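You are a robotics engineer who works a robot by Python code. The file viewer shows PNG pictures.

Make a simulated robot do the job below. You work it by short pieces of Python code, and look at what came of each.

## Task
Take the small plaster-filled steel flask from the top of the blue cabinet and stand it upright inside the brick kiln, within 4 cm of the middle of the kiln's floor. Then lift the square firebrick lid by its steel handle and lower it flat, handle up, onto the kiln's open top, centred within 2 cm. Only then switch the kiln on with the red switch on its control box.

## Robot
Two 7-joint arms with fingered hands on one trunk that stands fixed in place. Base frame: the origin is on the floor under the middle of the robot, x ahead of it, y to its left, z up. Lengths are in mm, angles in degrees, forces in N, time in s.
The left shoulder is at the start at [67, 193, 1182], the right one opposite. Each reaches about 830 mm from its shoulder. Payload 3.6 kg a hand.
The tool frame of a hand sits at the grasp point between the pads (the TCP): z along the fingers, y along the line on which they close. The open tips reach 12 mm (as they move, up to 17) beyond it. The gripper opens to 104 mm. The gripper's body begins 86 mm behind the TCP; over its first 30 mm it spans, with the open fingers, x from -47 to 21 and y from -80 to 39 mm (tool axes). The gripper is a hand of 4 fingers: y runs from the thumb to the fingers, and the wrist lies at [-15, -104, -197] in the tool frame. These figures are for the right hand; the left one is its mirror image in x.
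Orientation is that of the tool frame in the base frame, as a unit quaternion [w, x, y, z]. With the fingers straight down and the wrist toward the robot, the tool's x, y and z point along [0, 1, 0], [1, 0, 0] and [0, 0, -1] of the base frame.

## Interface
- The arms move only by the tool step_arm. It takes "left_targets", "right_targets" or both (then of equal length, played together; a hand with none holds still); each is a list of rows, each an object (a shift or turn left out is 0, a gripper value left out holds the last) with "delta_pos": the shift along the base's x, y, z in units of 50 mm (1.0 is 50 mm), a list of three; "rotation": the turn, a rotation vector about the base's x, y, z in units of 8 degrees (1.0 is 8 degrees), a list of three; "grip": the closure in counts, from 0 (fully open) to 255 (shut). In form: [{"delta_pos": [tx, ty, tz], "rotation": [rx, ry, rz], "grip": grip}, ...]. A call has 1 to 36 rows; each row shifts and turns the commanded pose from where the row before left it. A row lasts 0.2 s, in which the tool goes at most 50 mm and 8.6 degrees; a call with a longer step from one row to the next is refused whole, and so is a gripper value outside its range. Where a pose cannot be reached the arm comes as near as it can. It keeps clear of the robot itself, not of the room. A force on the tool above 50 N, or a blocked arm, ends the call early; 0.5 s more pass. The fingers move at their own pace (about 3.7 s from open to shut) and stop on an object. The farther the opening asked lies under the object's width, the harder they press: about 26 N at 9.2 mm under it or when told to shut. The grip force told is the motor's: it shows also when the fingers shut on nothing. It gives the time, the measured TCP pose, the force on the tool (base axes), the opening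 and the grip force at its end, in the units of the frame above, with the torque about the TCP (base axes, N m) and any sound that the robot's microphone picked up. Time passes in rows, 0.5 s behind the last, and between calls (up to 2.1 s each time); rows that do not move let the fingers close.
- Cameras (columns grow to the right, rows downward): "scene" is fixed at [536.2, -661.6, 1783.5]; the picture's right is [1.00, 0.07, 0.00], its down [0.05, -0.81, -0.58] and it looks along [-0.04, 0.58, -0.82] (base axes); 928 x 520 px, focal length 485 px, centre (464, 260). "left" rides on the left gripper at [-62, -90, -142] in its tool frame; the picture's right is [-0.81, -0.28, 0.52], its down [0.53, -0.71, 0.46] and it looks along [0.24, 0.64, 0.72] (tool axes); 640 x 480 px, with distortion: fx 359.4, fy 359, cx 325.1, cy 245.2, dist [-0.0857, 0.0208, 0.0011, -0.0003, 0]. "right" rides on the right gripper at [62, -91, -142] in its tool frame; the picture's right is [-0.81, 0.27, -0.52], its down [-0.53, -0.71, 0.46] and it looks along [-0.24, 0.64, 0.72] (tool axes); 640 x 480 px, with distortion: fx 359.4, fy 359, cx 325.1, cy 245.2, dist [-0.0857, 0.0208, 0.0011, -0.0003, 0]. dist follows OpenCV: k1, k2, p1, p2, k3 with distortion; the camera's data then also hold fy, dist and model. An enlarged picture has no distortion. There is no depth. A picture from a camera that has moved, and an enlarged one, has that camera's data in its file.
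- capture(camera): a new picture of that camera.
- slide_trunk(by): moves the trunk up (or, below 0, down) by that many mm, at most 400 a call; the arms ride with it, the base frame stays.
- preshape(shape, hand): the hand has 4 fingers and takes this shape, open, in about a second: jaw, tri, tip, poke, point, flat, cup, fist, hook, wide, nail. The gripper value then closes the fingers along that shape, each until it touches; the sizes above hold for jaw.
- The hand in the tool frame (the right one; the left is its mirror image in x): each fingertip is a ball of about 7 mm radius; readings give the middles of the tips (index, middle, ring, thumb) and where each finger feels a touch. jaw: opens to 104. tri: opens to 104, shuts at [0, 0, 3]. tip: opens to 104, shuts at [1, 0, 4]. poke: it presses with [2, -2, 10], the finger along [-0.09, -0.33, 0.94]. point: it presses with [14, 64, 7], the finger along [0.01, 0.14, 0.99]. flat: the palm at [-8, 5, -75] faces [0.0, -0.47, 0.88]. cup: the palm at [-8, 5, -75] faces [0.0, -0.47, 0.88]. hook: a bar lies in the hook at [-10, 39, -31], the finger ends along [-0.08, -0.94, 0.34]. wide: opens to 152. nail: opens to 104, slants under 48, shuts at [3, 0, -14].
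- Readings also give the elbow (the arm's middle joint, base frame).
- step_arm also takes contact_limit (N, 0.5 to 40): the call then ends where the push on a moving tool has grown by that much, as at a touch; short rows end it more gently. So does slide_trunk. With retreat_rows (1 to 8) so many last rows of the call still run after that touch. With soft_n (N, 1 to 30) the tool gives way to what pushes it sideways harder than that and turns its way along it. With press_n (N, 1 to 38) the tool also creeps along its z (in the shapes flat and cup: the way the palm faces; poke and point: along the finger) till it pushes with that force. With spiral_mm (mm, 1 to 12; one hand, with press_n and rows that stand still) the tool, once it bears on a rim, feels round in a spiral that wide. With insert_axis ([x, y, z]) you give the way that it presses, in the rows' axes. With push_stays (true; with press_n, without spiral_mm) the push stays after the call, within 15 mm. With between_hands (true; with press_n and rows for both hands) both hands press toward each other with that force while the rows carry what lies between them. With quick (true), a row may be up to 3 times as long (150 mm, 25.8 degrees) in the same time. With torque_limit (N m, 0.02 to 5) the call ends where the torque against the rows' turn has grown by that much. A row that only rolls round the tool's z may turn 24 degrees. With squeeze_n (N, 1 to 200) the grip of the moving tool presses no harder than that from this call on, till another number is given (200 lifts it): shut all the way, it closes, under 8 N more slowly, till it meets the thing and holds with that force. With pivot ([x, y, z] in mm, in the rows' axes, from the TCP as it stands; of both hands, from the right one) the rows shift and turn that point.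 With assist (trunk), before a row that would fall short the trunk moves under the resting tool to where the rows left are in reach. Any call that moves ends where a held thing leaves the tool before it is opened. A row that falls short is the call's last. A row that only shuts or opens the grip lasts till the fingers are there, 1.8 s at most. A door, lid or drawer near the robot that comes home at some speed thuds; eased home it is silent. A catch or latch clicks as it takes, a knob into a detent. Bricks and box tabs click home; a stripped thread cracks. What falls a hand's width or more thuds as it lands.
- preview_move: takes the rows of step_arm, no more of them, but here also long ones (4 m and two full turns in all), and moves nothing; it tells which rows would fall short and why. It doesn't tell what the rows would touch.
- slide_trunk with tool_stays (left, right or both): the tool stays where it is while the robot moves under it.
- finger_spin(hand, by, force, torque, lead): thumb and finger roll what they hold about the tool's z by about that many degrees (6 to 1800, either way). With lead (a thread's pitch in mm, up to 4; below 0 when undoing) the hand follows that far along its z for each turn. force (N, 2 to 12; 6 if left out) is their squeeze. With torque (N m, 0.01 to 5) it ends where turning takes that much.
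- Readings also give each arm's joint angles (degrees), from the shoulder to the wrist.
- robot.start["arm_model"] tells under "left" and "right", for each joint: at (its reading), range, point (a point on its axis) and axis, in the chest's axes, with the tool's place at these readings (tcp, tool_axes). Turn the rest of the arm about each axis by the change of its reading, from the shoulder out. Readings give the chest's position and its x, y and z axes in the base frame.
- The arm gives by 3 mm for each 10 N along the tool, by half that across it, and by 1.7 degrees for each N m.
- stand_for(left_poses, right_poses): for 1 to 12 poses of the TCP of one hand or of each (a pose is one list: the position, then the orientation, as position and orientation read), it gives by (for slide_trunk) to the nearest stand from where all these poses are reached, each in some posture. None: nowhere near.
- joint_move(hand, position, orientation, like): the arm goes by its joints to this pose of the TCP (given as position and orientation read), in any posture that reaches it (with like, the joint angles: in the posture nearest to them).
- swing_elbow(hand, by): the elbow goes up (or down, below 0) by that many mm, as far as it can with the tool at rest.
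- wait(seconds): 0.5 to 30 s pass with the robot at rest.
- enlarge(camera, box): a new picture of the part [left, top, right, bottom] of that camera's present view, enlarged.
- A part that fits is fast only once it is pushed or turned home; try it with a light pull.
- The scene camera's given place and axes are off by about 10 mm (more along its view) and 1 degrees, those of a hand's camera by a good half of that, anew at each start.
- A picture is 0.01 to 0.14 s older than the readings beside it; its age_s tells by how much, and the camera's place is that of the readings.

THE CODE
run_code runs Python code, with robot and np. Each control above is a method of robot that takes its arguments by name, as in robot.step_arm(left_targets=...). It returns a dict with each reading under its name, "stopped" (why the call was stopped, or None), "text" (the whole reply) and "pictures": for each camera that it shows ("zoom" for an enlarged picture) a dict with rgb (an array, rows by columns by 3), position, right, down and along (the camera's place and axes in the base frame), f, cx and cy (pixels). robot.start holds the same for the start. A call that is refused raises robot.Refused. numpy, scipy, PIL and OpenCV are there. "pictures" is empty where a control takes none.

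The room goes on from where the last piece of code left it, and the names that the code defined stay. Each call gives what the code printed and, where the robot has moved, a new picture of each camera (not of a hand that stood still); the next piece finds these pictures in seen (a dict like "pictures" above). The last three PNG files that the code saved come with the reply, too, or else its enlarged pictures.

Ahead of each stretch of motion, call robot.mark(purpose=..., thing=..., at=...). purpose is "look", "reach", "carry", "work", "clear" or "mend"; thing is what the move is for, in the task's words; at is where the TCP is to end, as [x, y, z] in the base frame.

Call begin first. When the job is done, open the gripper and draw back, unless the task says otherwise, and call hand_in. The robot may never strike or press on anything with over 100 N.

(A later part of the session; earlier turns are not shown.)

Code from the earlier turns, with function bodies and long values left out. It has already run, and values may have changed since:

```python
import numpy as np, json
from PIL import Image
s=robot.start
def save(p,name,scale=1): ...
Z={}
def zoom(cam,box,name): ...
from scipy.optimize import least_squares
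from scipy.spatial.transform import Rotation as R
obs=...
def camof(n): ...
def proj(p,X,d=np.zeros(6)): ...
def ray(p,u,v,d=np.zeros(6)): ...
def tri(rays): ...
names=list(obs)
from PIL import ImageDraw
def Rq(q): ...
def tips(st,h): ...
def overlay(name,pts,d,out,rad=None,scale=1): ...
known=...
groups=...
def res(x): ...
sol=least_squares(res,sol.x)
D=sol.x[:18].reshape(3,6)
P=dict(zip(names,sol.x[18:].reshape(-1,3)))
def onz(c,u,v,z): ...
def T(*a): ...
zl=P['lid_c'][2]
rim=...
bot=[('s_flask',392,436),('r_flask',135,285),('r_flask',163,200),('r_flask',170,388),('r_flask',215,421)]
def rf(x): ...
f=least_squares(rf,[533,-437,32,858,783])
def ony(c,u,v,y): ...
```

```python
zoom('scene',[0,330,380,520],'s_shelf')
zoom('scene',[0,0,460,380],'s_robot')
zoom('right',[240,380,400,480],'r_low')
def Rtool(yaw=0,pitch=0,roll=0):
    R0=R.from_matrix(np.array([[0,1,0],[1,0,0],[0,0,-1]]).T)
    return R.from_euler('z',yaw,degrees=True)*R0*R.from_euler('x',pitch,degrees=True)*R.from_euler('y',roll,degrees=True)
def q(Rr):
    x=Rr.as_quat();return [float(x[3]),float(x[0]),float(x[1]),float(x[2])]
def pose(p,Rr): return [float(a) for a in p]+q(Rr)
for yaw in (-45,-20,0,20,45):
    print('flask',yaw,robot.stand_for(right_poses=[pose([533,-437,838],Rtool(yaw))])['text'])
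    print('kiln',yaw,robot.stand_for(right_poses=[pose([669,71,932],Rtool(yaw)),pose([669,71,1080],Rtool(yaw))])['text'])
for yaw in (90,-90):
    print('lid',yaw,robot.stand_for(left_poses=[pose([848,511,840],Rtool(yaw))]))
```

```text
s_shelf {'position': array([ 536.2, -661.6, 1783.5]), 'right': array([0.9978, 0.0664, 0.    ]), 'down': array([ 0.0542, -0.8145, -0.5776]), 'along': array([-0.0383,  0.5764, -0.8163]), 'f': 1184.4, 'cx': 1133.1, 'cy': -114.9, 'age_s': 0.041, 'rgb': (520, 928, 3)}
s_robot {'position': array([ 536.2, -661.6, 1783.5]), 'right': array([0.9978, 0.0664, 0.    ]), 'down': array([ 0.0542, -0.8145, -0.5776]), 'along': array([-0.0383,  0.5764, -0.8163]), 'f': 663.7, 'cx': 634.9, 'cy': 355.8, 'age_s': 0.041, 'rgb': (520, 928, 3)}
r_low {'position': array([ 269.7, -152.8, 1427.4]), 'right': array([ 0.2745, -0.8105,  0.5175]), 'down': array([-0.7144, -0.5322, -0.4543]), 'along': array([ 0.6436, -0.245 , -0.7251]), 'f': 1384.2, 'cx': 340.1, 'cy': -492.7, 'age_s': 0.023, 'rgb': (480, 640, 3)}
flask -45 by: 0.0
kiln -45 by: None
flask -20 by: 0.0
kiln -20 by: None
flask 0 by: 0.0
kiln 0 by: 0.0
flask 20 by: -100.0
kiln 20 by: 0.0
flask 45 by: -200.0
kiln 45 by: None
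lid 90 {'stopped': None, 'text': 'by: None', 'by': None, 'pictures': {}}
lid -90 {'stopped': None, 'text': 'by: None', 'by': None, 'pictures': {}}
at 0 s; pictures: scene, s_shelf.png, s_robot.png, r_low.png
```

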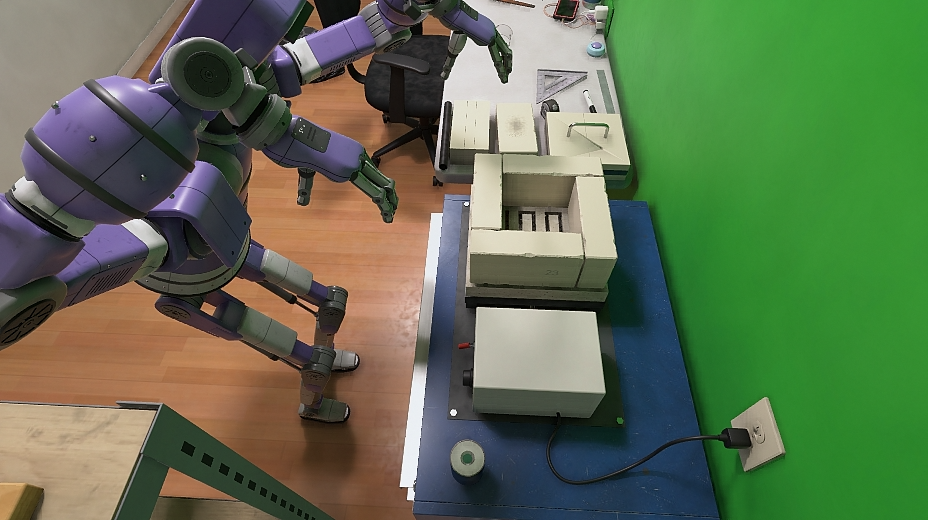

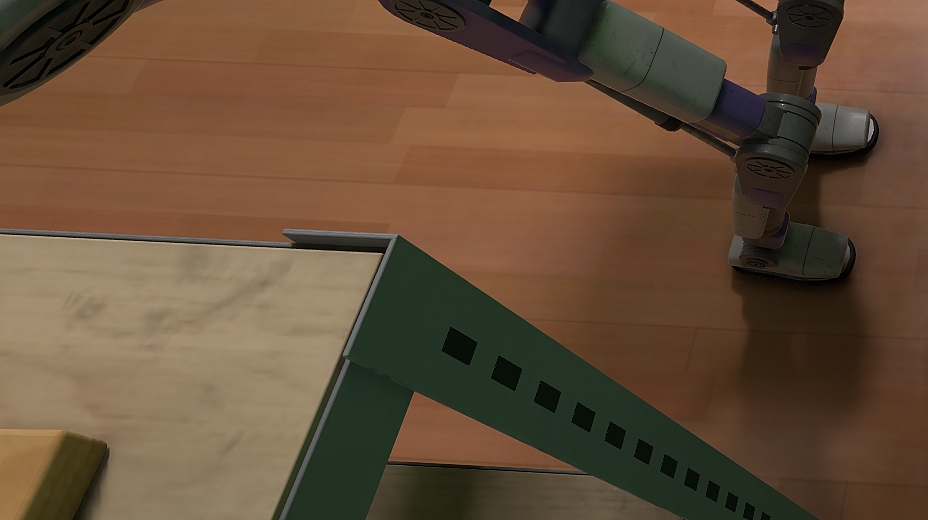

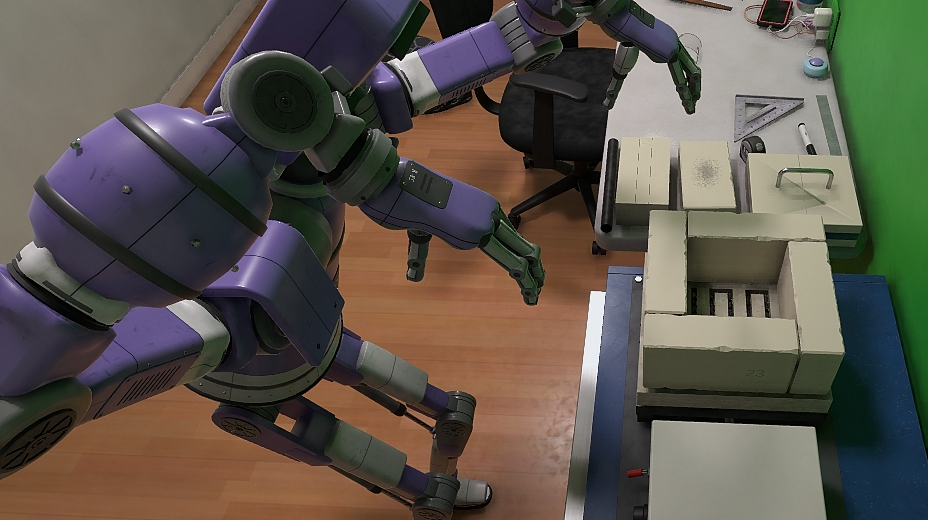

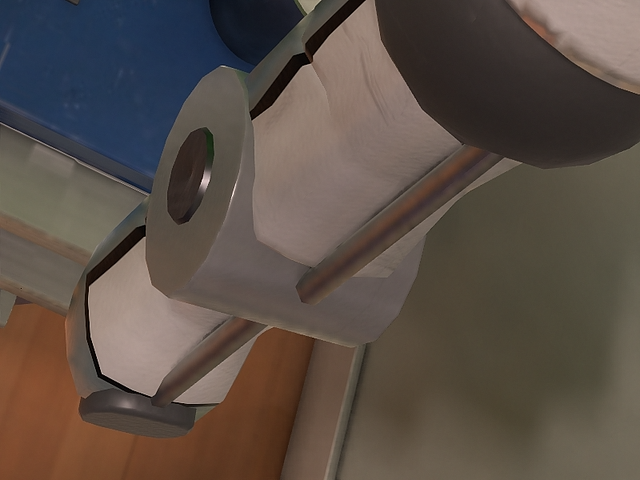

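```python
for z in (900,1200,1400,1500,1550):
    a,b,c=[onz('s_shelf',*uv,z) for uv in [(399,235),(284,230),(346,359)]]
    def onx(c_,u,v,x):
        o,r=ray(Z[c_],u,v,D[0]);return o+r*(x-o[0])/r[0]
    h=[onx('s_shelf',*uv,a[0]) for uv in [(460,346),(506,373),(547,396),(583,416),(733,502)]]
    print(z,a.round(),np.linalg.norm(a-b).round(1),np.linalg.norm(a-c).round(1),np.round([k[2] for k in h]), 'next shelf',ony('s_shelf',480,466,a[1]).round())
import cv2
def projraw(p,X):
    v=np.array(X)-p['position'];a=np.array([p['right'],p['down'],p['along']])@v
    x,y=a[0]/a[2],a[1]/a[2];r2=x*x+y*y;k=p.get('dist',np.zeros(5));g=1+k[0]*r2+k[1]*r2*r2
    return np.array([p['cx']+p['f']*x*g,p['cy']+p.get('fy',p['f'])*y*g])
def Rt(yaw,tilt,tdir=0):
    # tool down with yaw, then fingers tilted toward azimuth tdir
    ax=np.array([np.sin(np.radians(tdir)),-np.cos(np.radians(tdir)),0])
    return R.from_rotvec(np.radians(tilt)*ax)*Rtool(yaw)
for yaw in (90,-90):
  for side in (-20,0,20):
    out=[]
    for tilt in (0,10,20,30,40,50,60):
        Rr=R.from_euler('x',side,degrees=True)*Rt(yaw,tilt)
        out.append((tilt,robot.stand_for(left_poses=[pose([848,511,845],Rr)])['by'],robot.stand_for(left_poses=[pose([669,71,1100],Rr),pose([669,71,1130],Rr)])['by']))
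    print(yaw,side,out)
```

```text
900 [ -29. -379.  900.] 88.8 89.5 [765. 678. 589. 501. -34.] next shelf [-464. -379. -170.]
1200 [ 168. -474. 1200.] 58.3 58.8 [1111. 1054.  996.  938.  587.] next shelf [-118. -474.  497.]
1400 [ 300. -538. 1400.] 38.0 38.3 [1342. 1305. 1267. 1229. 1000.] next shelf [ 113. -538.  942.]
1500 [ 365. -570. 1500.] 27.9 28.1 [1458. 1430. 1403. 1375. 1207.] next shelf [ 229. -570. 1164.]
1550 [ 398. -585. 1550.] 22.8 23.0 [1515. 1493. 1470. 1448. 1310.] next shelf [ 286. -585. 1275.]
90 -20 [(0, None, None), (10, None, None), (20, None, 0.0), (30, None, 0.0), (40, None, 0.0), (50, None, 0.0), (60, None, 0.0)]
90 0 [(0, None, None), (10, None, None), (20, None, None), (30, None, 0.0), (40, None, 0.0), (50, None, 0.0), (60, -400.0, 0.0)]
90 20 [(0, None, None), (10, None, None), (20, None, None), (30, None, 0.0), (40, None, 0.0), (50, None, -100.0), (60, -400.0, -100.0)]
-90 -20 [(0, None, None), (10, None, None), (20, None, 0.0), (30, None, 0.0), (40, None, 0.0), (50, None, 0.0), (60, None, 0.0)]
-90 0 [(0, None, None), (10, None, None), (20, None, 0.0), (30, None, 0.0), (40, None, 0.0), (50, None, 0.0), (60, None, 0.0)]
-90 20 [(0, None, None), (10, None, None), (20, None, None), (30, None, 0.0), (40, None, 0.0), (50, None, 0.0), (60, None, 0.0)]
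at 0 s; pictures: scene
```

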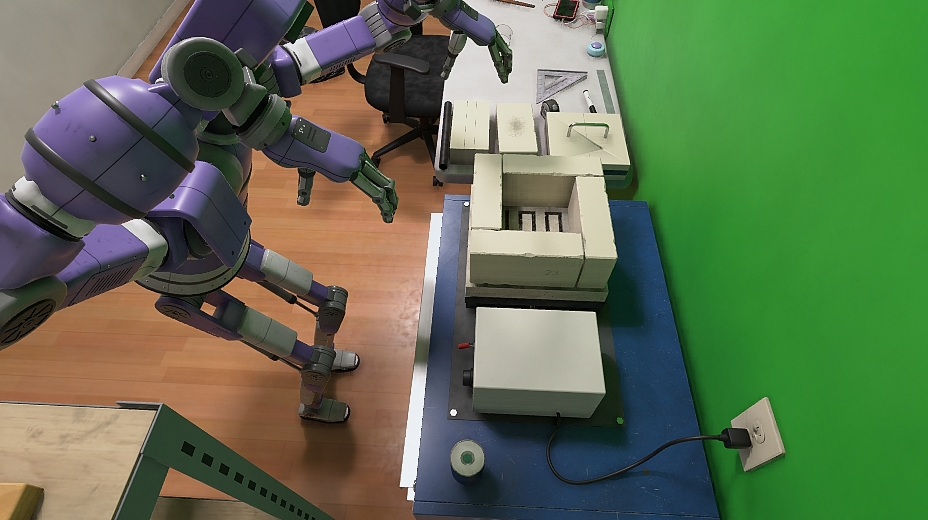

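```python
import time
t0=time.time()
Wl=np.array([15,-104,-197.]);Wr=np.array([-15,-104,-197.])
Rr=Rt(0,62)
def byw(w): 
    return robot.stand_for(left_poses=[pose(np.array(w)-Rr.apply(Wl),Rr)])['by']
for z in (700,800,850,900,950,1000,1100,1182,1300):
    lo,hi=500,900;b=None
    for i in range(8):
        m=(lo+hi)/2;bb=byw([m,193,z])
        if bb is None: hi=m
        else: lo=m;b=bb
    print(z,lo,b,time.time()-t0)
```

```text
700 726.5625 -400.0 0.9044375419616699
800 732.8125 -400.0 1.9035046100616455
850 729.6875 -400.0 2.8064801692962646
900 720.3125 -400.0 3.7510745525360107
950 707.8125 -400.0 4.660637378692627
1000 693.75 -300.0 5.584498882293701
1100 665.625 -200.0 6.489189624786377
1182 648.4375 -100.0 7.408004283905029
1300 628.125 0.0 8.865152359008789
at 0 s; pictures: scene
```

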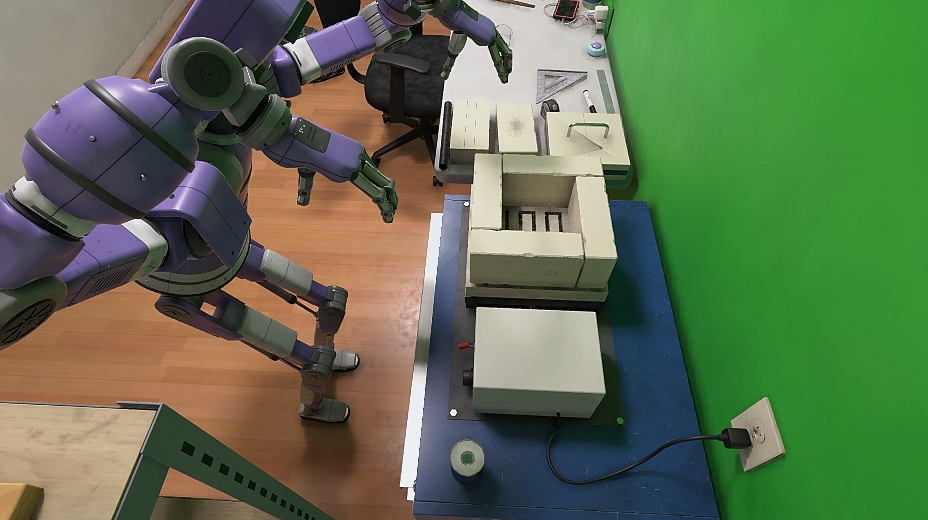

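```python
from scipy.spatial.transform import Slerp
from scipy.interpolate import CubicSpline, PchipInterpolator
ST=dict(s)
def cur(h,st=None):
    st=st or ST
    return np.array(st[h+'_position'],float),Rq(st[h+'_orientation'])
CMD={h:cur(h) for h in ('left','right')}
def rows_from(p0,R0,ps,Rs,grips=None):
    rows=[]
    for i,(p,Rr) in enumerate(zip(ps,Rs)):
        row={'delta_pos':((np.array(p)-p0)/50).tolist(),'rotation':(np.degrees((Rr*R0.inv()).as_rotvec())/8).tolist()}
        if grips is not None and grips[i] is not None: row['grip']=int(grips[i])
        rows.append(row);p0=np.array(p,float);R0=Rr
    return rows
def ease(n,a=0.25,b=0.25):
    t=(np.arange(n)+0.5)/n
    v=np.minimum(1,np.minimum(t/a if a else 1,(1-t)/b if b else 1))*np.ones(n)
    c=np.cumsum(v);return c/c[-1]
def smooth(pts,rad):
    pts=[np.array(p,float) for p in pts];out=[pts[0]]
    for i in range(1,len(pts)-1):
        a,b,c=pts[i-1:i+2];r=rad[i-1] if np.ndim(rad) else rad
        la,lc=np.linalg.norm(a-b),np.linalg.norm(c-b)
        A=b+(a-b)*min(r/la,0.5 if i>1 else 1);C=b+(c-b)*min(r/lc,0.5 if i<len(pts)-2 else 1)
        for t in np.linspace(0,1,15): out.append((1-t)**2*A+2*t*(1-t)*b+t*t*C)
    out.append(pts[-1]);return np.array(out)
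def plan(p0,R0,way,R1=None,n=None,rad=60,step=35,rot=(0,1),grip=None,a=0.25,b=0.25):
    R1=R0 if R1 is None else R1
    c=smooth([p0]+list(way),rad);L=np.r_[0,np.cumsum(np.linalg.norm(np.diff(c,axis=0),axis=1))]
    ang=np.degrees((R1*R0.inv()).magnitude())
    if n is None: n=int(np.ceil(max(L[-1]/step,ang/7/(rot[1]-rot[0]),1)/(1-a/2-b/2)))
    e=ease(n,a,b);ps=np.array([np.interp(e*L[-1],L,c[:,k]) for k in range(3)]).T
    sl=Slerp([0,1],R.concatenate([R0,R1]));Rs=[sl(float(np.clip((t-rot[0])/(rot[1]-rot[0]),0,1))) for t in e]
    return rows_from(np.array(p0,float),R0,ps,Rs,[grip]*n),ps,Rs
def g_of(mm): return int(round(255*(1-mm/104)))
FL=np.array([533,-437.4]);KC=np.array([669,71.])
r1,_,_=plan(*CMD['right'],[[533,-433,980],[533,-433,838]],Rtool(0))
r2,_,_=plan([533,-433,838],Rtool(0),[[533,-433,1020],[600,-150,1075],[669,75,1075],[669,75,932]],Rtool(0),n=12)
print(len(r1))
pv=robot.preview_move(right_targets=r1+r2);print({k:v for k,v in pv.items() if k!='pictures'})
l1,_,_=plan(*CMD['left'],[[620,480,1060]],Rt(90,60))
pv=robot.preview_move(left_targets=l1);print(len(l1),{k:v for k,v in pv.items() if k!='pictures'})
l2,_,_=plan(*CMD['left'],[[820,193,1182]],Rt(0,62),n=10)
l2+=[{'delta_pos':[0.1,0,0]}]*16
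pv=robot.preview_move(left_targets=l2);print({k:v for k,v in pv.items() if k!='pictures'})
zoom('scene',[340,20,560,200],'s_table')
zoom('left',[130,330,400,480],'l_table')
```

```text
21
{'stopped': None, 'text': 'right hand would fall short: row 29, 30, 31, 32, 33 (row 29: joint 2 at its end (1 is at the shoulder); short by 75.0 mm and 0.0 degrees; another posture of the arm reaches the last pose; with assist the robot looks for a place from which the rows are in reach)\nright fingertips at the last pose, as now bent (base frame): [[727.0, 81.0, 930.0], [728.0, 64.0, 929.0], [728.0, 47.0, 933.0], [610.0, 75.0, 930.0]]', 'right hand would fall short': 'row 29, 30, 31, 32, 33 (row 29: joint 2 at its end (1 is at the shoulder); short by 75.0 mm and 0.0 degrees; another posture of the arm reaches the last pose; with assist the robot looks for a place from which the rows are in reach)', 'right fingertips at the last pose, as now bent (base frame)': [[727.0, 81.0, 930.0], [728.0, 64.0, 929.0], [728.0, 47.0, 933.0], [610.0, 75.0, 930.0]]}
20 {'stopped': None, 'text': 'every row is in reach\nleft fingertips at the last pose, as now bent (base frame): [[626.0, 538.0, 1063.0], [618.0, 539.0, 1048.0], [606.0, 540.0, 1035.0], [622.0, 421.0, 1058.0]]', 'every row is in reach': '', 'left fingertips at the last pose, as now bent (base frame)': [[626.0, 538.0, 1063.0], [618.0, 539.0, 1048.0], [606.0, 540.0, 1035.0], [622.0, 421.0, 1058.0]]}
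{'stopped': None, 'text': 'left hand would fall short: row 25, 26 (row 25: the arm is stretched; short by 3.0 mm and 0.0 degrees; the last pose is in reach with the trunk moved by -50.0 mm; with assist the robot looks for a place from which the rows are in reach)\nleft fingertips at the last pose, as now bent (base frame): [[930.0, 186.0, 1232.0], [932.0, 203.0, 1232.0], [928.0, 220.0, 1235.0], [874.0, 192.0, 1129.0]]', 'left hand would fall short': 'row 25, 26 (row 25: the arm is stretched; short by 3.0 mm and 0.0 degrees; the last pose is in reach with the trunk moved by -50.0 mm; with assist the robot looks for a place from which the rows are in reach)', 'left fingertips at the last pose, as now bent (base frame)': [[930.0, 186.0, 1232.0], [932.0, 203.0, 1232.0], [928.0, 220.0, 1235.0], [874.0, 192.0, 1129.0]]}
s_table {'position': array([ 536.2, -661.6, 1783.5]), 'right': array([0.9978, 0.0664, 0.    ]), 'down': array([ 0.0542, -0.8145, -0.5776]), 'along': array([-0.0383,  0.5764, -0.8163]), 'f': 1401.1, 'cx': 504.4, 'cy': 693.3, 'age_s': 0.041, 'rgb': (520, 928, 3)}
l_table {'position': array([ 429. ,  134.5, 1348.2]), 'right': array([-0.2751, -0.8104, -0.5173]), 'down': array([-0.7134,  0.5327, -0.4553]), 'along': array([ 0.6445,  0.2438, -0.7247]), 'f': 810.0, 'cx': 464.5, 'cy': -124.4, 'age_s': 0.03, 'rgb': (480, 640, 3)}
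at 0 s; pictures: scene, s_table.png, l_table.png
```

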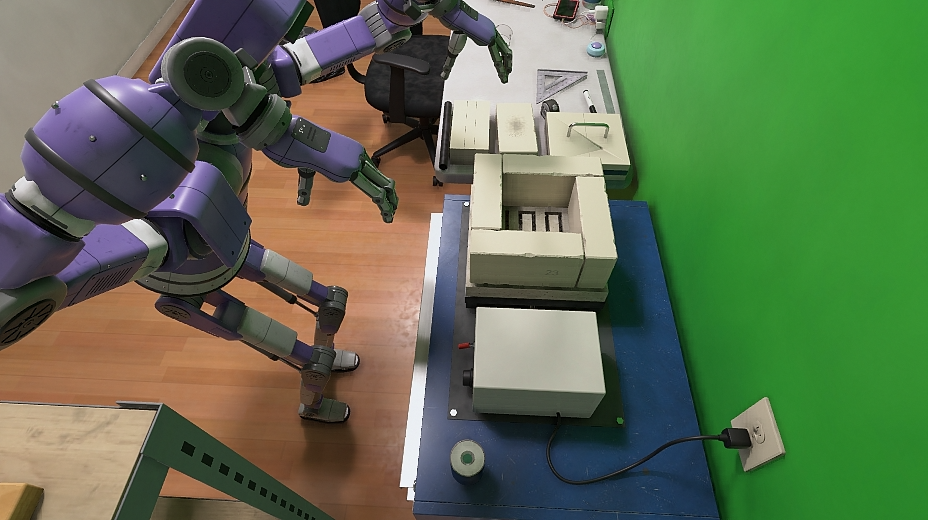

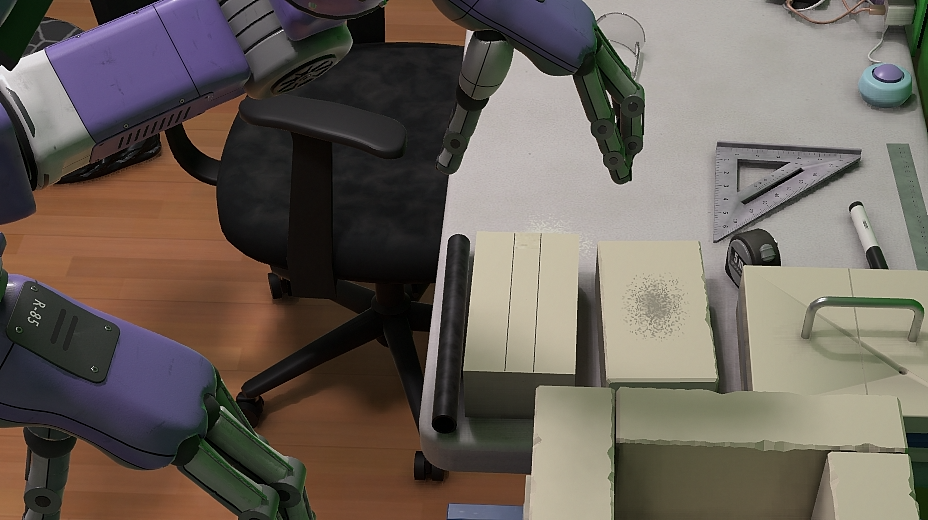

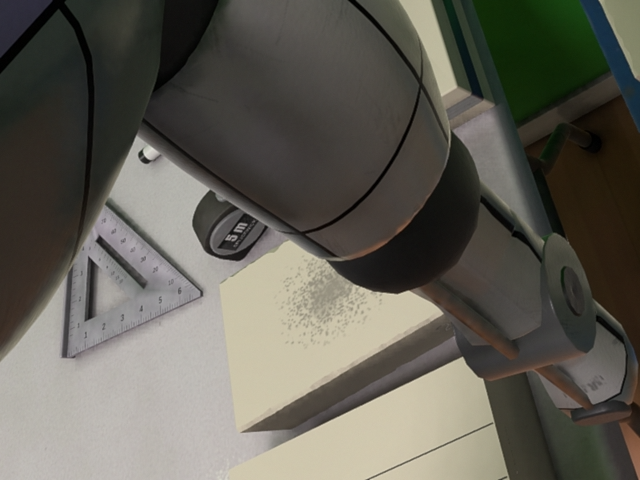

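```python
for n,a in {'stack1':[('s_table',535,373),('l_table',494,424)],'stack2':[('s_table',505,372),('l_table',501,449)],'brickFL':[('s_table',699,241),('l_table',220,284)],'brickNL':[('s_table',598,241),('l_table',237,430)],'sq1':[('s_table',714,242),('l_table',202,294)],'sq2':[('s_table',716,143),('l_table',64,357)]}.items():
    X,e=T(*a);print(n,X.round(1),np.round(e,1))
print('lid near right',onz('l_table',446,95,802),onz('l_table',494,105,738))
print('table corner',onz('s_table',420,440,738),'stack',[onz('s_table',*uv,852).round() for uv in [(464,371),(575,374),(477,232),(579,234)]])
print('armrest',[onz('s_table',*uv,680).round() for uv in [(245,110),(400,140)]])
print('cab corner',onz('s_kiln',202,177,781),onz('s_kiln',757,196,781),onz('s_flask',86,519,781),'handle',onz('s_kiln',167,228,740))
AM=s['arm_model']
def fk(h,qj,chest=None):
    m=AM[h];chest=chest or (np.array(ST['chest position']),np.array(ST['chest axes']))
    Rm=np.eye(3);t=np.zeros(3);pts=[]
    for i in range(7):
        p=np.array(m['point'][i]);ax=np.array(m['axis'][i]);ax=ax/np.linalg.norm(ax)
        pts.append(Rm@p+t)
        Ri=R.from_rotvec(ax*np.radians(qj[i]-m['at'][i])).as_matrix()
        t=t+Rm@(p-Ri@p);Rm=Rm@Ri
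    C=chest[1].T
    return C@(Rm@np.array(m['tcp'])+t)+chest[0], R.from_matrix(C@Rm@np.array(m['tool_axes']).T), np.array(pts)@C.T+chest[0]
def ik(h,p,Rr,q0,chest=None,elb=None,w=0.02):
    lo,hi=np.array(AM[h]['range']).T
    def f(x):
        a,b,pts=fk(h,x,chest)
        r=np.r_[a-p,np.degrees((b*Rr.inv()).as_rotvec())*4]
        return np.r_[r,(pts[3]-elb)*w] if elb is not None else np.r_[r,(x-q0)*w]
    so=least_squares(f,np.clip(q0,lo+.1,hi-.1),bounds=(lo,hi),max_nfev=60)
    return so.x,np.linalg.norm(so.fun[:6]),fk(h,so.x,chest)[2]
print(fk('right',s['right_joint angles'])[0],fk('right',s['right_joint angles'])[2][3])
def track(h,ps,Rs,q0,chest=None,every=3):
    for i,(p,Rr) in enumerate(zip(ps,Rs)):
        q0,e,pts=ik(h,p,Rr,np.array(q0,float),chest)
        if i%every==0 or i==len(ps)-1: print(np.round(p),q0.round(),round(e,1),'elbow',pts[3].round(),'wrist',pts[5].round())
    return q0
_,ps,Rs=plan(*CMD['right'],[[533,-433,980],[533,-433,838]],Rtool(0))
qa=track('right',ps,Rs,s['right_joint angles'])
_,ps,Rs=plan([533,-433,838],Rtool(0),[[533,-433,1020],[600,-150,1075],[669,75,1075],[669,75,932]],Rtool(0),n=20)
qb=track('right',ps,Rs,qa)
```

```text
stack1 [512.8 443.8 801.5] [1.1 1.1]
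stack2 [489.9 431.7 816.4] [6.5 6.5]
brickFL [687.6 669.2 800.2] [0.3 0.3]
brickNL [575.5 657.  806.2] [0. 0.]
sq1 [714.2 748.9 741.6] [0.4 0.4]
sq2 [721.1 925.3 756.2] [0.4 0.4]
lid near right [733.75777249 410.48849279 802.        ] [737.15778438 400.57880508 738.        ]
table corner [395.40038011 408.02380078 738.        ] stack [array([446., 387., 852.]), array([554., 388., 852.]), array([446., 605., 852.]), array([554., 606., 852.])]
armrest [array([  92., 1097.,  680.]), array([ 311., 1035.,  680.])]
cab corner [435.66101917 276.95194319 781.        ] [994.85940895 275.31424144 781.        ] [ 437.85742193 -498.00092072  781.        ] handle [400.38083186 242.41553022 740.        ]
[ 360.62772435 -215.72036368 1285.98821268] [  75.48299926 -432.94031167 1381.90863094]
[ 362. -218. 1284.] [  30.  125.   45.  119.  -62.   82. -131.] 0.0 elbow [  76. -434. 1380.] wrist [ 257. -232. 1481.]
[ 383. -244. 1247.] [  29.  120.   41.  122.  -69.   79. -132.] 0.0 elbow [  85. -454. 1353.] wrist [ 278. -259. 1444.]
[ 424. -296. 1173.] [  24.  109.   32.  123.  -83.   74. -137.] 0.0 elbow [  98. -482. 1296.] wrist [ 320. -311. 1370.]
[ 468. -351. 1095.] [  16.  102.   25.  118.  -94.   66. -144.] 0.0 elbow [ 108. -495. 1251.] wrist [ 364. -366. 1293.]
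[ 512. -406. 1018.] [   1.  104.   22.  105.  -95.   49. -153.] 0.0 elbow [ 128. -492. 1246.] wrist [ 407. -421. 1215.]
[ 533. -433.  921.] [ -19.  109.   22.   95.  -95.   29. -153.] 0.0 elbow [ 169. -482. 1241.] wrist [ 429. -448. 1118.]
[ 533. -433.  851.] [ -35.  113.   24.   91. -105.   17. -142.] 0.0 elbow [ 199. -473. 1223.] wrist [ 429. -448. 1049.]
[ 533. -433.  838.] [ -38.  114.   26.   90. -108.   15. -139.] 0.0 elbow [ 204. -471. 1217.] wrist [ 428. -448. 1035.]
[ 533. -433.  843.] [ -37.  114.   25.   90. -107.   16. -140.] 0.0 elbow [ 202. -472. 1219.] wrist [ 428. -448. 1041.]
[ 533. -433.  925.] [ -20.  108.   25.   96.  -96.   30. -154.] 0.0 elbow [ 165. -484. 1237.] wrist [ 429. -448. 1122.]
[ 551. -356. 1035.] [ -10.  117.   30.  102.  -92.   44. -144.] 0.0 elbow [ 179. -464. 1289.] wrist [ 447. -371. 1232.]
[ 588. -200. 1065.] [ -17.  141.   40.  102.  -92.   45. -120.] 0.0 elbow [ 259. -376. 1349.] wrist [ 484. -215. 1262.]
[ 633.  -44. 1075.] [ -53.  147.   90.   94. -115.   72. -115.] 35.5 elbow [ 341. -337. 1232.] wrist [ 503.  -99. 1261.]
[ 669.   75. 1019.] [ -63.  147.   90.   98. -128.   57. -105.] 124.1 elbow [ 345. -337. 1184.] wrist [ 492.  -88. 1185.]
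[669.  75. 937.] [ -66.  147.   83.   97. -134.   51. -100.] 128.1 elbow [ 344. -337. 1164.] wrist [ 492.  -92. 1122.]
[669.  75. 932.] [ -66.  147.   82.   97. -134.   50. -100.] 128.8 elbow [ 344. -337. 1164.] wrist [ 492.  -93. 1118.]
at 0 s; pictures: none, as the robot has not moved
```

```python
q0=np.array(s['right_joint angles'])
for zz in (960,):
  for elb in ([200,-450,1100],[240,-400,1050],[260,-330,1000]):
    qq,e,pts=ik('right',np.array([533,-433,zz]),Rtool(0),np.array([70,50,-30,90,-80,70,-150.]),elb=np.array(elb))
    print(qq.round(),round(e,2),pts[3].round())
    for t in np.linspace(0,1,9):
        a,b,pts=fk('right',q0+(qq-q0)*t);print('   ',a.round(),np.degrees((b*Rtool(0).inv()).magnitude()).round(),pts[3].round())
_,ps,Rs=plan([533,-433,960],Rtool(0),[[533,-433,838]],Rtool(0))
qq,e,pts=ik('right',np.array([533,-433,960]),Rtool(0),np.array([70,50,-30,90,-80,70,-150.]),elb=np.array([240,-400,1050]))
qa=track('right',ps,Rs,qq)
_,ps,Rs=plan([533,-433,838],Rtool(0),[[533,-433,1020],[600,-150,1075],[669,75,1075],[669,75,932]],Rtool(0),n=20)
qb=track('right',ps,Rs,qa,every=2)
o,r=ray(Z['s_shelf'],413,391,D[0]);print('beam bottom',o+r*(298-o[0])/r[0])
```

```text
[  53.   66.  -12.   96. -117.   72. -169.] 0.03 [ 152. -475. 1077.]
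    [ 361. -216. 1286.] 0.0 [  75. -433. 1382.]
    [ 390. -271. 1284.] 5.0 [  72. -458. 1347.]
    [ 415. -326. 1267.] 10.0 [  72. -478. 1309.]
    [ 437. -375. 1236.] 12.0 [  76. -493. 1270.]
    [ 457. -415. 1193.] 13.0 [  84. -501. 1229.]
    [ 477. -442. 1140.] 12.0 [  96. -504. 1188.]
    [ 496. -455. 1081.] 10.0 [ 111. -500. 1148.]
    [ 514. -451. 1019.] 6.0 [ 130. -490. 1111.]
    [ 533. -433.  960.] 0.0 [ 152. -475. 1077.]
[  52.   60.   -4.   96. -122.   77. -172.] 0.08 [ 159. -462. 1052.]
    [ 361. -216. 1286.] 0.0 [  75. -433. 1382.]
    [ 389. -273. 1285.] 5.0 [  73. -460. 1344.]
    [ 413. -329. 1270.] 10.0 [  73. -481. 1303.]
    [ 435. -380. 1239.] 12.0 [  78. -495. 1259.]
    [ 455. -421. 1195.] 13.0 [  87. -503. 1215.]
    [ 474. -448. 1141.] 12.0 [ 100. -503. 1170.]
    [ 494. -460. 1081.] 10.0 [ 117. -496. 1128.]
    [ 513. -454. 1019.] 6.0 [ 137. -482. 1088.]
    [ 533. -433.  960.] 0.0 [ 159. -462. 1052.]
[  52.   60.   -4.   97. -122.   77. -172.] 0.19 [ 159. -462. 1052.]
    [ 361. -216. 1286.] 0.0 [  75. -433. 1382.]
    [ 389. -273. 1285.] 5.0 [  73. -460. 1344.]
    [ 413. -329. 1270.] 10.0 [  73. -481. 1303.]
    [ 435. -380. 1239.] 12.0 [  78. -495. 1259.]
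    [ 455. -421. 1195.] 13.0 [  87. -503. 1215.]
    [ 474. -448. 1141.] 12.0 [ 100. -503. 1170.]
    [ 494. -460. 1081.] 10.0 [ 117. -496. 1128.]
    [ 513. -454. 1019.] 6.0 [ 137. -482. 1088.]
    [ 533. -433.  960.] 0.0 [ 159. -462. 1052.]
[ 533. -433.  947.] [  50.   60.   -5.   96. -122.   75. -172.] 0.0 elbow [ 155. -462. 1049.] wrist [ 429. -448. 1144.]
[ 533. -433.  851.] [  43.   59.  -12.   91. -124.   59. -172.] 0.0 elbow [ 140. -457. 1032.] wrist [ 429. -448. 1048.]
[ 533. -433.  838.] [  43.   59.  -14.   90. -124.   57. -172.] 0.0 elbow [ 139. -457. 1031.] wrist [ 429. -448. 1035.]
[ 533. -433.  843.] [  43.   60.  -13.   90. -124.   58. -172.] 0.0 elbow [ 139. -458. 1033.] wrist [ 429. -448. 1041.]
[ 533. -433.  887.] [  45.   63.  -12.   94. -122.   63. -170.] 0.0 elbow [ 142. -466. 1050.] wrist [ 429. -448. 1084.]
[ 533. -432.  974.] [  55.   66.  -11.   97. -117.   74. -169.] 0.0 elbow [ 156. -474. 1079.] wrist [ 429. -447. 1171.]
[ 551. -356. 1035.] [  73.   57.  -19.  102. -123.   89. -159.] 0.0 elbow [ 213. -449. 1080.] wrist [ 447. -371. 1232.]
[ 576. -252. 1055.] [  85.   43.  -29.  104. -132.   99. -149.] 0.0 elbow [ 281. -396. 1077.] wrist [ 471. -267. 1252.]
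[ 602. -148. 1072.] [  94.   28.  -38.   98. -140.  104. -142.] 0.0 elbow [ 336. -324. 1091.] wrist [ 497. -163. 1270.]
[ 633.  -44. 1075.] [ 100.   13.  -45.   83. -146.  101. -138.] 0.0 elbow [ 369. -240. 1112.] wrist [ 528.  -59. 1272.]
[ 664.   58. 1063.] [ 106.   -4.  -50.   59. -151.   92. -136.] 0.0 elbow [ 375. -148. 1143.] wrist [ 559.   43. 1260.]
[669.  75. 981.] [  99.   -6.  -54.   56. -155.   83. -133.] 0.0 elbow [ 366. -137. 1104.] wrist [ 564.   60. 1178.]
[669.  75. 937.] [  95.   -5.  -56.   55. -157.   79. -132.] 0.0 elbow [ 360. -138. 1083.] wrist [ 564.   60. 1135.]
[669.  75. 932.] [  95.   -5.  -56.   55. -157.   78. -132.] 0.0 elbow [ 359. -138. 1081.] wrist [ 564.   60. 1129.]
beam bottom [ 298.         -575.855869   1357.37644627]
at 0 s; pictures: none, as the robot has not moved
```

```python
RF=Rtool(-25)
pF=np.r_[FL,838]-RF.apply([-4,0,0])
qF,e,pts=ik('right',pF+[0,0,95],RF,np.array([70,50,-30,90,-80,70,-150.]),elb=np.array([190,-410,1030]))
print(pF,qF.round(),round(e,2),pts[3].round())
for t in np.linspace(0,1,9):
    a,b,pts=fk('right',q0+(qF-q0)*t);print('   ',a.round(),np.degrees((b*Rtool(0).inv()).magnitude()).round(),pts[3].round())
_,ps,Rs=plan(pF+[0,0,95],RF,[pF]);qa=track('right',ps,Rs,qF)
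_,ps,Rs=plan(pF,RF,[[533,-433,1020],[600,-150,1075],[669,75,1075],[669,75,932]],Rtool(0),n=20,rot=(0.1,0.8))
qb=track('right',ps,Rs,qa,every=4)
print('left')
def chest_at(by):
    pit=np.radians(27-by/400*15);A=np.array([[np.cos(pit),0,-np.sin(pit)],[0,1,0],[np.sin(pit),0,np.cos(pit)]])
    return np.array([67-by/400*93,0.9,1182+by])-20*A[0],A
for tilt in (55,):
    RL=Rt(90,tilt)
    _,ps,Rs=plan(*CMD['left'],[[640,480,1040]],RL);ql=track('left',ps,Rs,s['left_joint angles'],every=4)
    for by in (-100,-200,-300,-400): ql=track('left',ps[-1:],Rs[-1:],ql,chest_at(by))
    _,ps,Rs=plan(ps[-1],RL,[[830,511,880],[852,511,840]]);ql=track('left',ps,Rs,ql,chest_at(-400))
    _,ps,Rs=plan(ps[-1],RL,[[845,505,940],[760,440,980]]);ql=track('left',ps,Rs,ql,chest_at(-400))
    for by in (-300,-200): ql=track('left',[ps[-1]+[0,0,by+400]],Rs[-1:],ql,chest_at(by))
    _,ps,Rs=plan(ps[-1]+[0,0,200],RL,[[672,71,1130],[672,71,1090]]);ql=track('left',ps,Rs,ql,chest_at(-200))
```

```text
[ 534.69047305 -433.77476885  838.        ] [  50.   50.   -1.  101. -146.   88. -149.] 0.01 [ 173. -429. 1006.]
    [ 361. -216. 1286.] 0.0 [  75. -433. 1382.]
    [ 392. -283. 1284.] 8.0 [  74. -463. 1338.]
    [ 418. -347. 1263.] 15.0 [  76. -486. 1289.]
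    [ 440. -404. 1226.] 20.0 [  83. -500. 1238.]
    [ 460. -447. 1175.] 24.0 [  94. -504. 1186.]
    [ 478. -472. 1115.] 26.0 [ 110. -499. 1135.]
    [ 497. -478. 1051.] 27.0 [ 128. -484. 1087.]
    [ 515. -465.  988.] 27.0 [ 150. -461. 1044.]
    [ 535. -434.  933.] 25.0 [ 173. -429. 1006.]
[ 535. -434.  917.] [  48.   49.   -1.  101. -147.   85. -149.] 0.0 elbow [ 168. -427. 1001.] wrist [ 434. -403. 1114.]
[ 535. -434.  838.] [  41.   45.   -3.   95. -152.   74. -149.] 0.0 elbow [ 151. -412.  975.] wrist [ 434. -403. 1035.]
[ 535. -434.  843.] [  42.   45.   -3.   96. -152.   75. -149.] 0.0 elbow [ 151. -413.  977.] wrist [ 434. -403. 1041.]
[ 534. -432.  974.] [  55.   51.   -1.  102. -142.   92. -151.] 0.0 elbow [ 184. -435. 1023.] wrist [ 431. -406. 1171.]
[ 576. -252. 1055.] [  81.   34.  -22.  105. -148.  110. -145.] 0.0 elbow [ 299. -356. 1049.] wrist [ 471. -243. 1252.]
[ 633.  -44. 1075.] [  96.    7.  -37.   83. -157.  106. -141.] 0.0 elbow [ 367. -214. 1093.] wrist [ 527.  -52. 1272.]
[669.  75. 981.] [  96.   -9.  -46.   56. -163.   85. -138.] 0.0 elbow [ 360. -125. 1091.] wrist [ 564.   60. 1178.]
[669.  75. 932.] [  92.   -8.  -49.   55. -164.   80. -136.] 0.0 elbow [ 353. -128. 1069.] wrist [ 564.   60. 1129.]
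left
[ 520.  199. 1205.] [ 115.   43.  -43.  105.   66. -113.   47.] 0.0 elbow [ 311.  390. 1196.] wrist [ 414.  214. 1402.]
[ 539.  244. 1179.] [ 106.   51.  -40.  111.   59. -105.   57.] 0.0 elbow [ 277.  426. 1166.] wrist [ 408.  255. 1359.]
[ 571.  320. 1134.] [ 90.  63. -36. 115.  46. -90.  78.] 0.0 elbow [ 219.  463. 1132.] wrist [ 407.  306. 1285.]
[ 604.  395. 1090.] [ 76.  67. -33. 111.  30. -80. 104.] 0.0 elbow [ 188.  473. 1109.] wrist [ 424.  342. 1213.]
[ 633.  463. 1050.] [ 69.  62. -31. 100.  16. -77. 126.] 0.0 elbow [ 195.  461. 1079.] wrist [ 459.  369. 1154.]
[ 640.  480. 1040.] [ 69.  59. -31.  96.  13. -76. 130.] 0.0 elbow [ 200.  454. 1070.] wrist [ 470.  376. 1141.]
[ 640.  480. 1040.] [ 82.  62. -27. 102.  21. -87. 121.] 0.0 elbow [ 231.  462. 1003.] wrist [ 470.  376. 1141.]
[ 640.  480. 1040.] [101.  60. -25. 100.  24. -98. 110.] 0.0 elbow [278. 457. 939.] wrist [ 470.  376. 1141.]
[ 640.  480. 1040.] [ 124.   54.  -28.   92.   23. -107.   99.] 0.0 elbow [332. 438. 894.] wrist [ 470.  375. 1141.]
[ 640.  480. 1040.] [ 149.   46.  -33.   76.   18. -111.   88.] 0.0 elbow [371. 408. 871.] wrist [ 470.  375. 1141.]
[ 644.  481. 1037.] [ 148.   46.  -32.   76.   18. -111.   88.] 0.0 elbow [372. 408. 868.] wrist [ 474.  376. 1137.]
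[702. 490. 988.] [ 141.   45.  -33.   72.   17. -101.   92.] 0.0 elbow [384. 405. 840.] wrist [ 532.  386. 1088.]
[777. 502. 925.] [135.  41. -35.  60.  15. -87.  96.] 0.0 elbow [403. 387. 820.] wrist [ 606.  398. 1026.]
[840. 511. 859.] [134.  35. -37.  42.  11. -71.  98.] 0.0 elbow [425. 358. 813.] wrist [670. 406. 959.]
[852. 511. 840.] [133.  34. -37.  39.  11. -67.  99.] 0.0 elbow [429. 351. 811.] wrist [682. 406. 941.]
[851. 510. 848.] [135.  33. -37.  37.  11. -67.  99.] 0.0 elbow [430. 349. 817.] wrist [681. 406. 949.]
[831. 495. 936.] [147.  28. -38.  29.  10. -71.  93.] 0.0 elbow [427. 326. 879.] wrist [ 661.  390. 1036.]
[766. 445. 977.] [142.  35. -37.  61.  12. -95.  96.] 0.0 elbow [416. 360. 852.] wrist [ 596.  340. 1078.]
[760. 440. 980.] [142.  36. -36.  63.  12. -97.  97.] 0.0 elbow [415. 361. 851.] wrist [ 590.  335. 1081.]
[ 760.  440. 1080.] [141.  32. -38.  54.  11. -92.  97.] 0.0 elbow [398. 345. 964.] wrist [ 590.  335. 1181.]
[ 760.  440. 1180.] [140.  28. -40.  43.  10. -85.  96.] 0.0 elbow [ 380.  325. 1082.] wrist [ 590.  335. 1281.]
[ 759.  436. 1179.] [140.  28. -40.  44.  10. -86.  97.] 0.0 elbow [ 381.  325. 1079.] wrist [ 589.  331. 1280.]
[ 744.  375. 1171.] [135.  28. -40.  60.   9. -98. 103.] 0.0 elbow [ 389.  323. 1056.] wrist [ 574.  270. 1272.]
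[ 721.  276. 1158.] [ 132.   22.  -42.   73.    7. -111.  111.] 0.0 elbow [ 404.  294. 1041.] wrist [ 551.  172. 1259.]
[ 698.  178. 1145.] [ 147.   22.  -73.   77.   36. -115.  137.] 0.0 elbow [ 388.  284. 1103.] wrist [ 527.   74. 1245.]
[ 676.   87. 1123.] [ 155.   12.  -88.   77.   52. -115.  154.] 0.0 elbow [ 381.  230. 1141.] wrist [ 506.  -18. 1224.]
[ 672.   71. 1090.] [ 154.   11.  -91.   80.   54. -115.  160.] 0.0 elbow [ 386.  226. 1134.] wrist [ 502.  -33. 1191.]
at 0 s; pictures: none, as the robot has not moved
```

```python
def handcam(h,p,Rr):
    c=s['pictures'][h];p0,R0=cur(h,s);dR=Rr*R0.inv()
    o=dict(c);o['position']=np.array(p)+dR.apply(c['position']-p0)
    for k in ('right','down','along'): o[k]=dR.apply(c[k])
    return o
for tgt in ([385,-262,1235],[400,-280,1200]):
    c=handcam('right',tgt,RF)
    for xy in ([300,-538],[222,-500]):
        print(tgt,xy,[projraw(c,xy+[z]).round().tolist() for z in (1250,1100,950,700,400,0)])
    _,ps,Rs=plan(*CMD['right'],[tgt],RF);track('right',ps,Rs,q0,every=10)
```

```text
[385, -262, 1235] [300, -538] [[648.0, 436.0], [489.0, 448.0], [397.0, 454.0], [309.0, 457.0], [251.0, 458.0], [209.0, 458.0]]
[385, -262, 1235] [222, -500] [[692.0, 583.0], [487.0, 544.0], [385.0, 526.0], [294.0, 508.0], [237.0, 496.0], [196.0, 486.0]]
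[ 363. -221. 1281.] [  31.  126.   45.  119.  -63.   82. -128.] 0.0 elbow [  75. -433. 1382.] wrist [ 258. -231. 1478.]
[ 385. -262. 1235.] [  31.  127.   35.  124.  -73.   83. -107.] 0.0 elbow [  78. -430. 1386.] wrist [ 284. -231. 1432.]
[400, -280, 1200] [300, -538] [[711.0, 460.0], [513.0, 465.0], [407.0, 467.0], [310.0, 467.0], [250.0, 466.0], [206.0, 464.0]]
[400, -280, 1200] [222, -500] [[819.0, 678.0], [515.0, 578.0], [394.0, 549.0], [294.0, 522.0], [234.0, 505.0], [193.0, 493.0]]
[ 364. -223. 1277.] [  31.  125.   44.  120.  -63.   82. -128.] 0.0 elbow [  76. -435. 1379.] wrist [ 260. -233. 1474.]
[ 400. -280. 1200.] [  28.  123.   32.  127.  -80.   81. -106.] 0.0 elbow [  88. -445. 1365.] wrist [ 299. -249. 1397.]
at 0 s; pictures: none, as the robot has not moved
```

```python
RF=Rtool(-30)
pF=np.r_[FL,838]-RF.apply([-4,0,0])
def upd(r,show=True):
    for k,v in r.items():
        if k!='pictures': ST[k]=v
    if show: print(r['text'])
    return r
def go(h,way,R1=None,extra=None,kw=None,**k):
    rows,ps,Rs=plan(*CMD[h],way,R1,**k)
    if extra: rows+=extra
    r=upd(robot.step_arm(**{h+'_targets':rows},**(kw or {})))
    CMD[h]=(ps[-1],Rs[-1]) if not r['stopped'] else cur(h)
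    return r
robot.mark(purpose='reach',thing='steel flask',at=pF.round().tolist())
r=go('right',[[385,-265,1235]],RF,b=0.15)
```

```text
time: 1.6
left_position: [519.2, 197.4, 1206.5]
left_orientation: [0.001, 0.707, 0.707, 0.0]
left_ft_force: [-0.2, 0.2, 0.0]
left_ft_torque: [0.0, 0.0, 0.0]
left_finger_gap: 103.8
left_finger_force: 0.0
left_shape: jaw
left_fingertips: [[-6.4, 57.7, 3.7], [10.7, 58.9, 4.2], [28.3, 60.4, -0.4], [0.6, -59.2, 1.6]]
left_joint angles: [115.6, 42.3, -43.3, 104.9, 66.3, -113.1, 46.2]
left_elbow: [312.5, 388.2, 1197.7]
right_position: [384.0, -265.7, 1234.8]
right_orientation: [0.0, 0.868, 0.497, 0.002]
right_ft_force: [0.1, 0.5, -0.7]
right_ft_torque: [0.04, 0.0, 0.01]
right_finger_gap: 103.7
right_finger_force: 0.0
right_shape: jaw
right_fingertips: [[6.3, 58.0, 3.1], [-11.1, 58.9, 4.3], [-28.2, 59.3, 0.1], [0.1, -59.2, 1.5]]
right_joint angles: [31.0, 129.7, 33.9, 124.1, -72.9, 84.1, -101.9]
right_elbow: [76.3, -422.0, 1394.5]
right joints allow a turn about the tool's z of: [70.0, -60.0]
trunk travel left (down, up): [-415.0, 121.0]
chest position: [49.8, 1.0, 1191.1]
chest axes: [[0.8913, -0.0001, -0.4534], [0.0, 1.0, -0.0001], [0.4534, 0.0001, 0.8913]]
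at 2 s; pictures: scene, right
```

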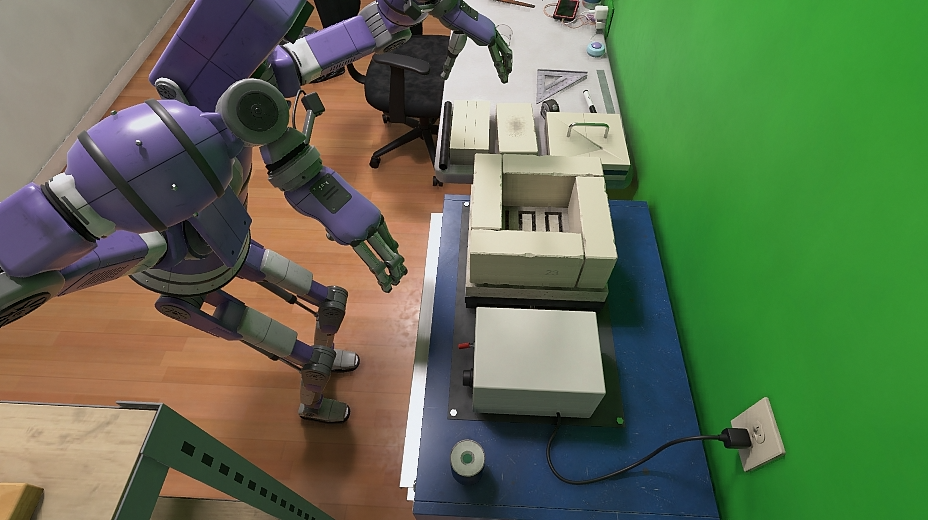

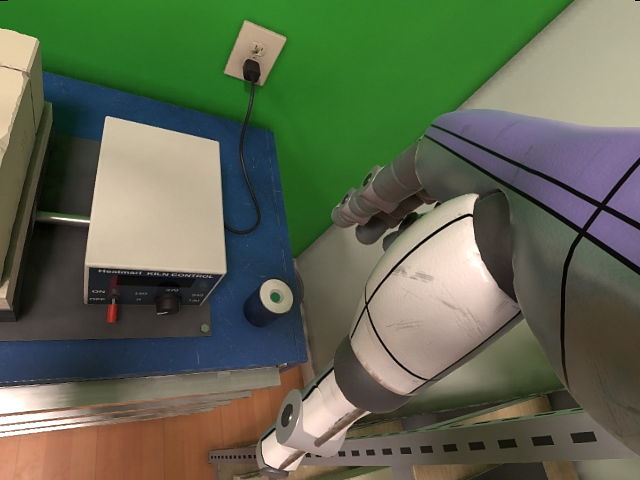

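```python
DH={}
def dhand(h,st=None):
    # carry the fitted camera error along with the tool
    d=D[1 if h=='right' else 2];dR=cur(h,st)[1]*cur(h,s)[1].inv()
    return np.r_[dR.apply(d[:3]),dR.apply(d[3:])]
STZ={}
def zz(cam,box,name):
    r=robot.enlarge(camera=cam,box=box);p=r['pictures']['zoom'];Z[name]=p;save(p,name+'.png');STZ[name]=dict(ST)
def dof(c): return D[0] if c[0]=='s' else dhand('right' if c[0]=='r' else 'left',STZ.get(c,s))
def rayc(c,u,v): return ray(Z[c],u,v,dof(c))
def onp(c,u,v,k,val):
    o,r=rayc(c,u,v);return o+r*(val-o[k])/r[k]
def onz(c,u,v,z): return onp(c,u,v,2,z)
def T(*a): return tri([rayc(*x) for x in a])
zz('right',[180,330,640,480],'r2_post')
zz('right',[190,260,310,350],'r2_flask')
zz('right',[70,250,200,345],'r2_sw')
```

```text
at 2 s; pictures: r2_post.png, r2_flask.png, r2_sw.png
```

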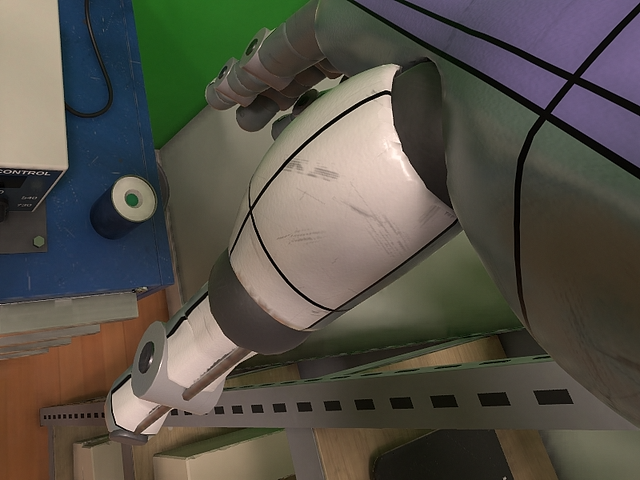

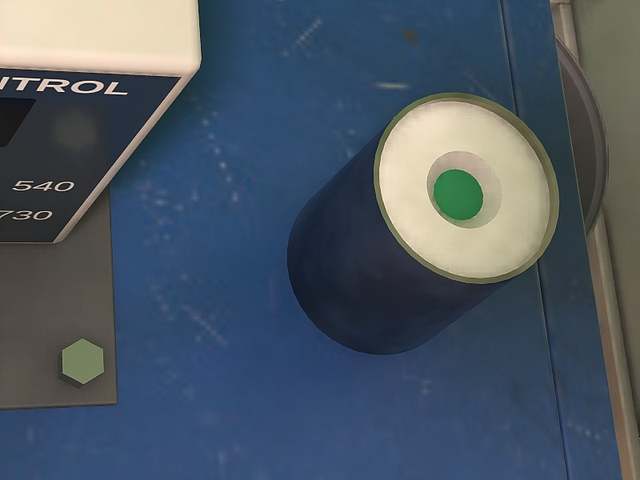

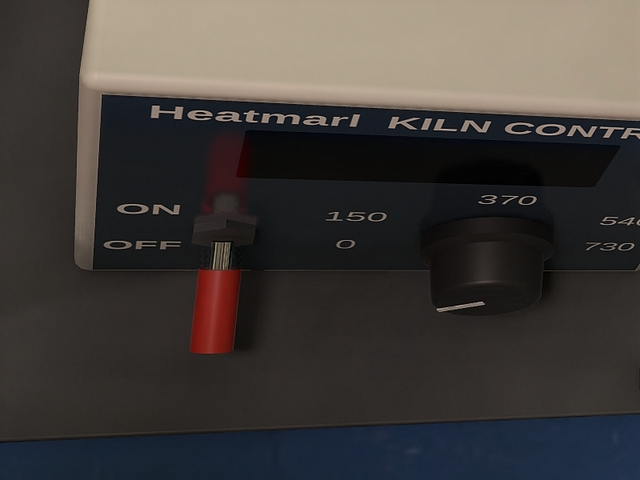

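```python
print('foot',onz('r2_post',40,409,0),onz('r2_post',40,425,0))
for y in (-500,-520,-538,-550):
    print(y,[onp('r2_post',u,v,1,y).round().tolist() for u,v in [(553,397),(492,399),(443,402),(553,364),(553,430)]])
print('shelf edges',[onp('r2_post',u,v,1,-540).round().tolist() for u,v in [(548,455),(318,455),(55,455)]])
print('flask',T(('r2_flask',458,194),('s_flask',392,281)),onz('r2_flask',466,188,858.3),'bolt',onz('r2_flask',82,361,789.3),P['boltFR'])
print('sw',T(('r2_sw',212,350),('s_sw',392,174),('r_sw',185,364)),T(('r2_sw',220,270),('s_sw',462,163),('r_sw',245,264)))
zz('right',[400,390,640,480],'r2_post2')
zz('scene',[0,150,200,360],'s_elbow')
```

```text
foot [ 2.91948845e+02 -5.43907662e+02 -2.27373675e-13] [ 257.38552485 -542.88888197    0.        ]
-500 [[283.0, -500.0, 1212.0], [283.0, -500.0, 1177.0], [283.0, -500.0, 1143.0], [300.0, -500.0, 1220.0], [267.0, -500.0, 1205.0]]
-520 [[280.0, -520.0, 1203.0], [280.0, -520.0, 1165.0], [279.0, -520.0, 1129.0], [297.0, -520.0, 1211.0], [263.0, -520.0, 1195.0]]
-538 [[277.0, -538.0, 1194.0], [277.0, -538.0, 1155.0], [276.0, -538.0, 1117.0], [295.0, -538.0, 1203.0], [259.0, -538.0, 1186.0]]
-550 [[275.0, -550.0, 1189.0], [275.0, -550.0, 1148.0], [274.0, -550.0, 1108.0], [294.0, -550.0, 1197.0], [256.0, -550.0, 1180.0]]
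shelf edges [[244.0, -540.0, 1175.0], [236.0, -540.0, 965.0], [200.0, -540.0, 125.0]]
flask (array([ 533.74340302, -436.34036989,  848.2572229 ]), [np.float64(0.08445564805565377), np.float64(0.08445564805551073)]) [ 531.94474376 -434.28730586  858.3       ] bolt [ 499.37090779 -333.10157213  789.3       ] [ 499.79688506 -335.14167382  789.34969979]
sw (array([ 504.36391557, -197.60427098,  811.00199028]), [np.float64(1.1746523712759158), np.float64(0.4582863107753999), np.float64(0.9604305403107928)]) (array([ 526.95309747, -197.04479393,  819.18151059]), [np.float64(0.9868241878305563), np.float64(0.4452724601789799), np.float64(0.9909394392969889)])
at 2 s; pictures: r2_post2.png, s_elbow.png
```

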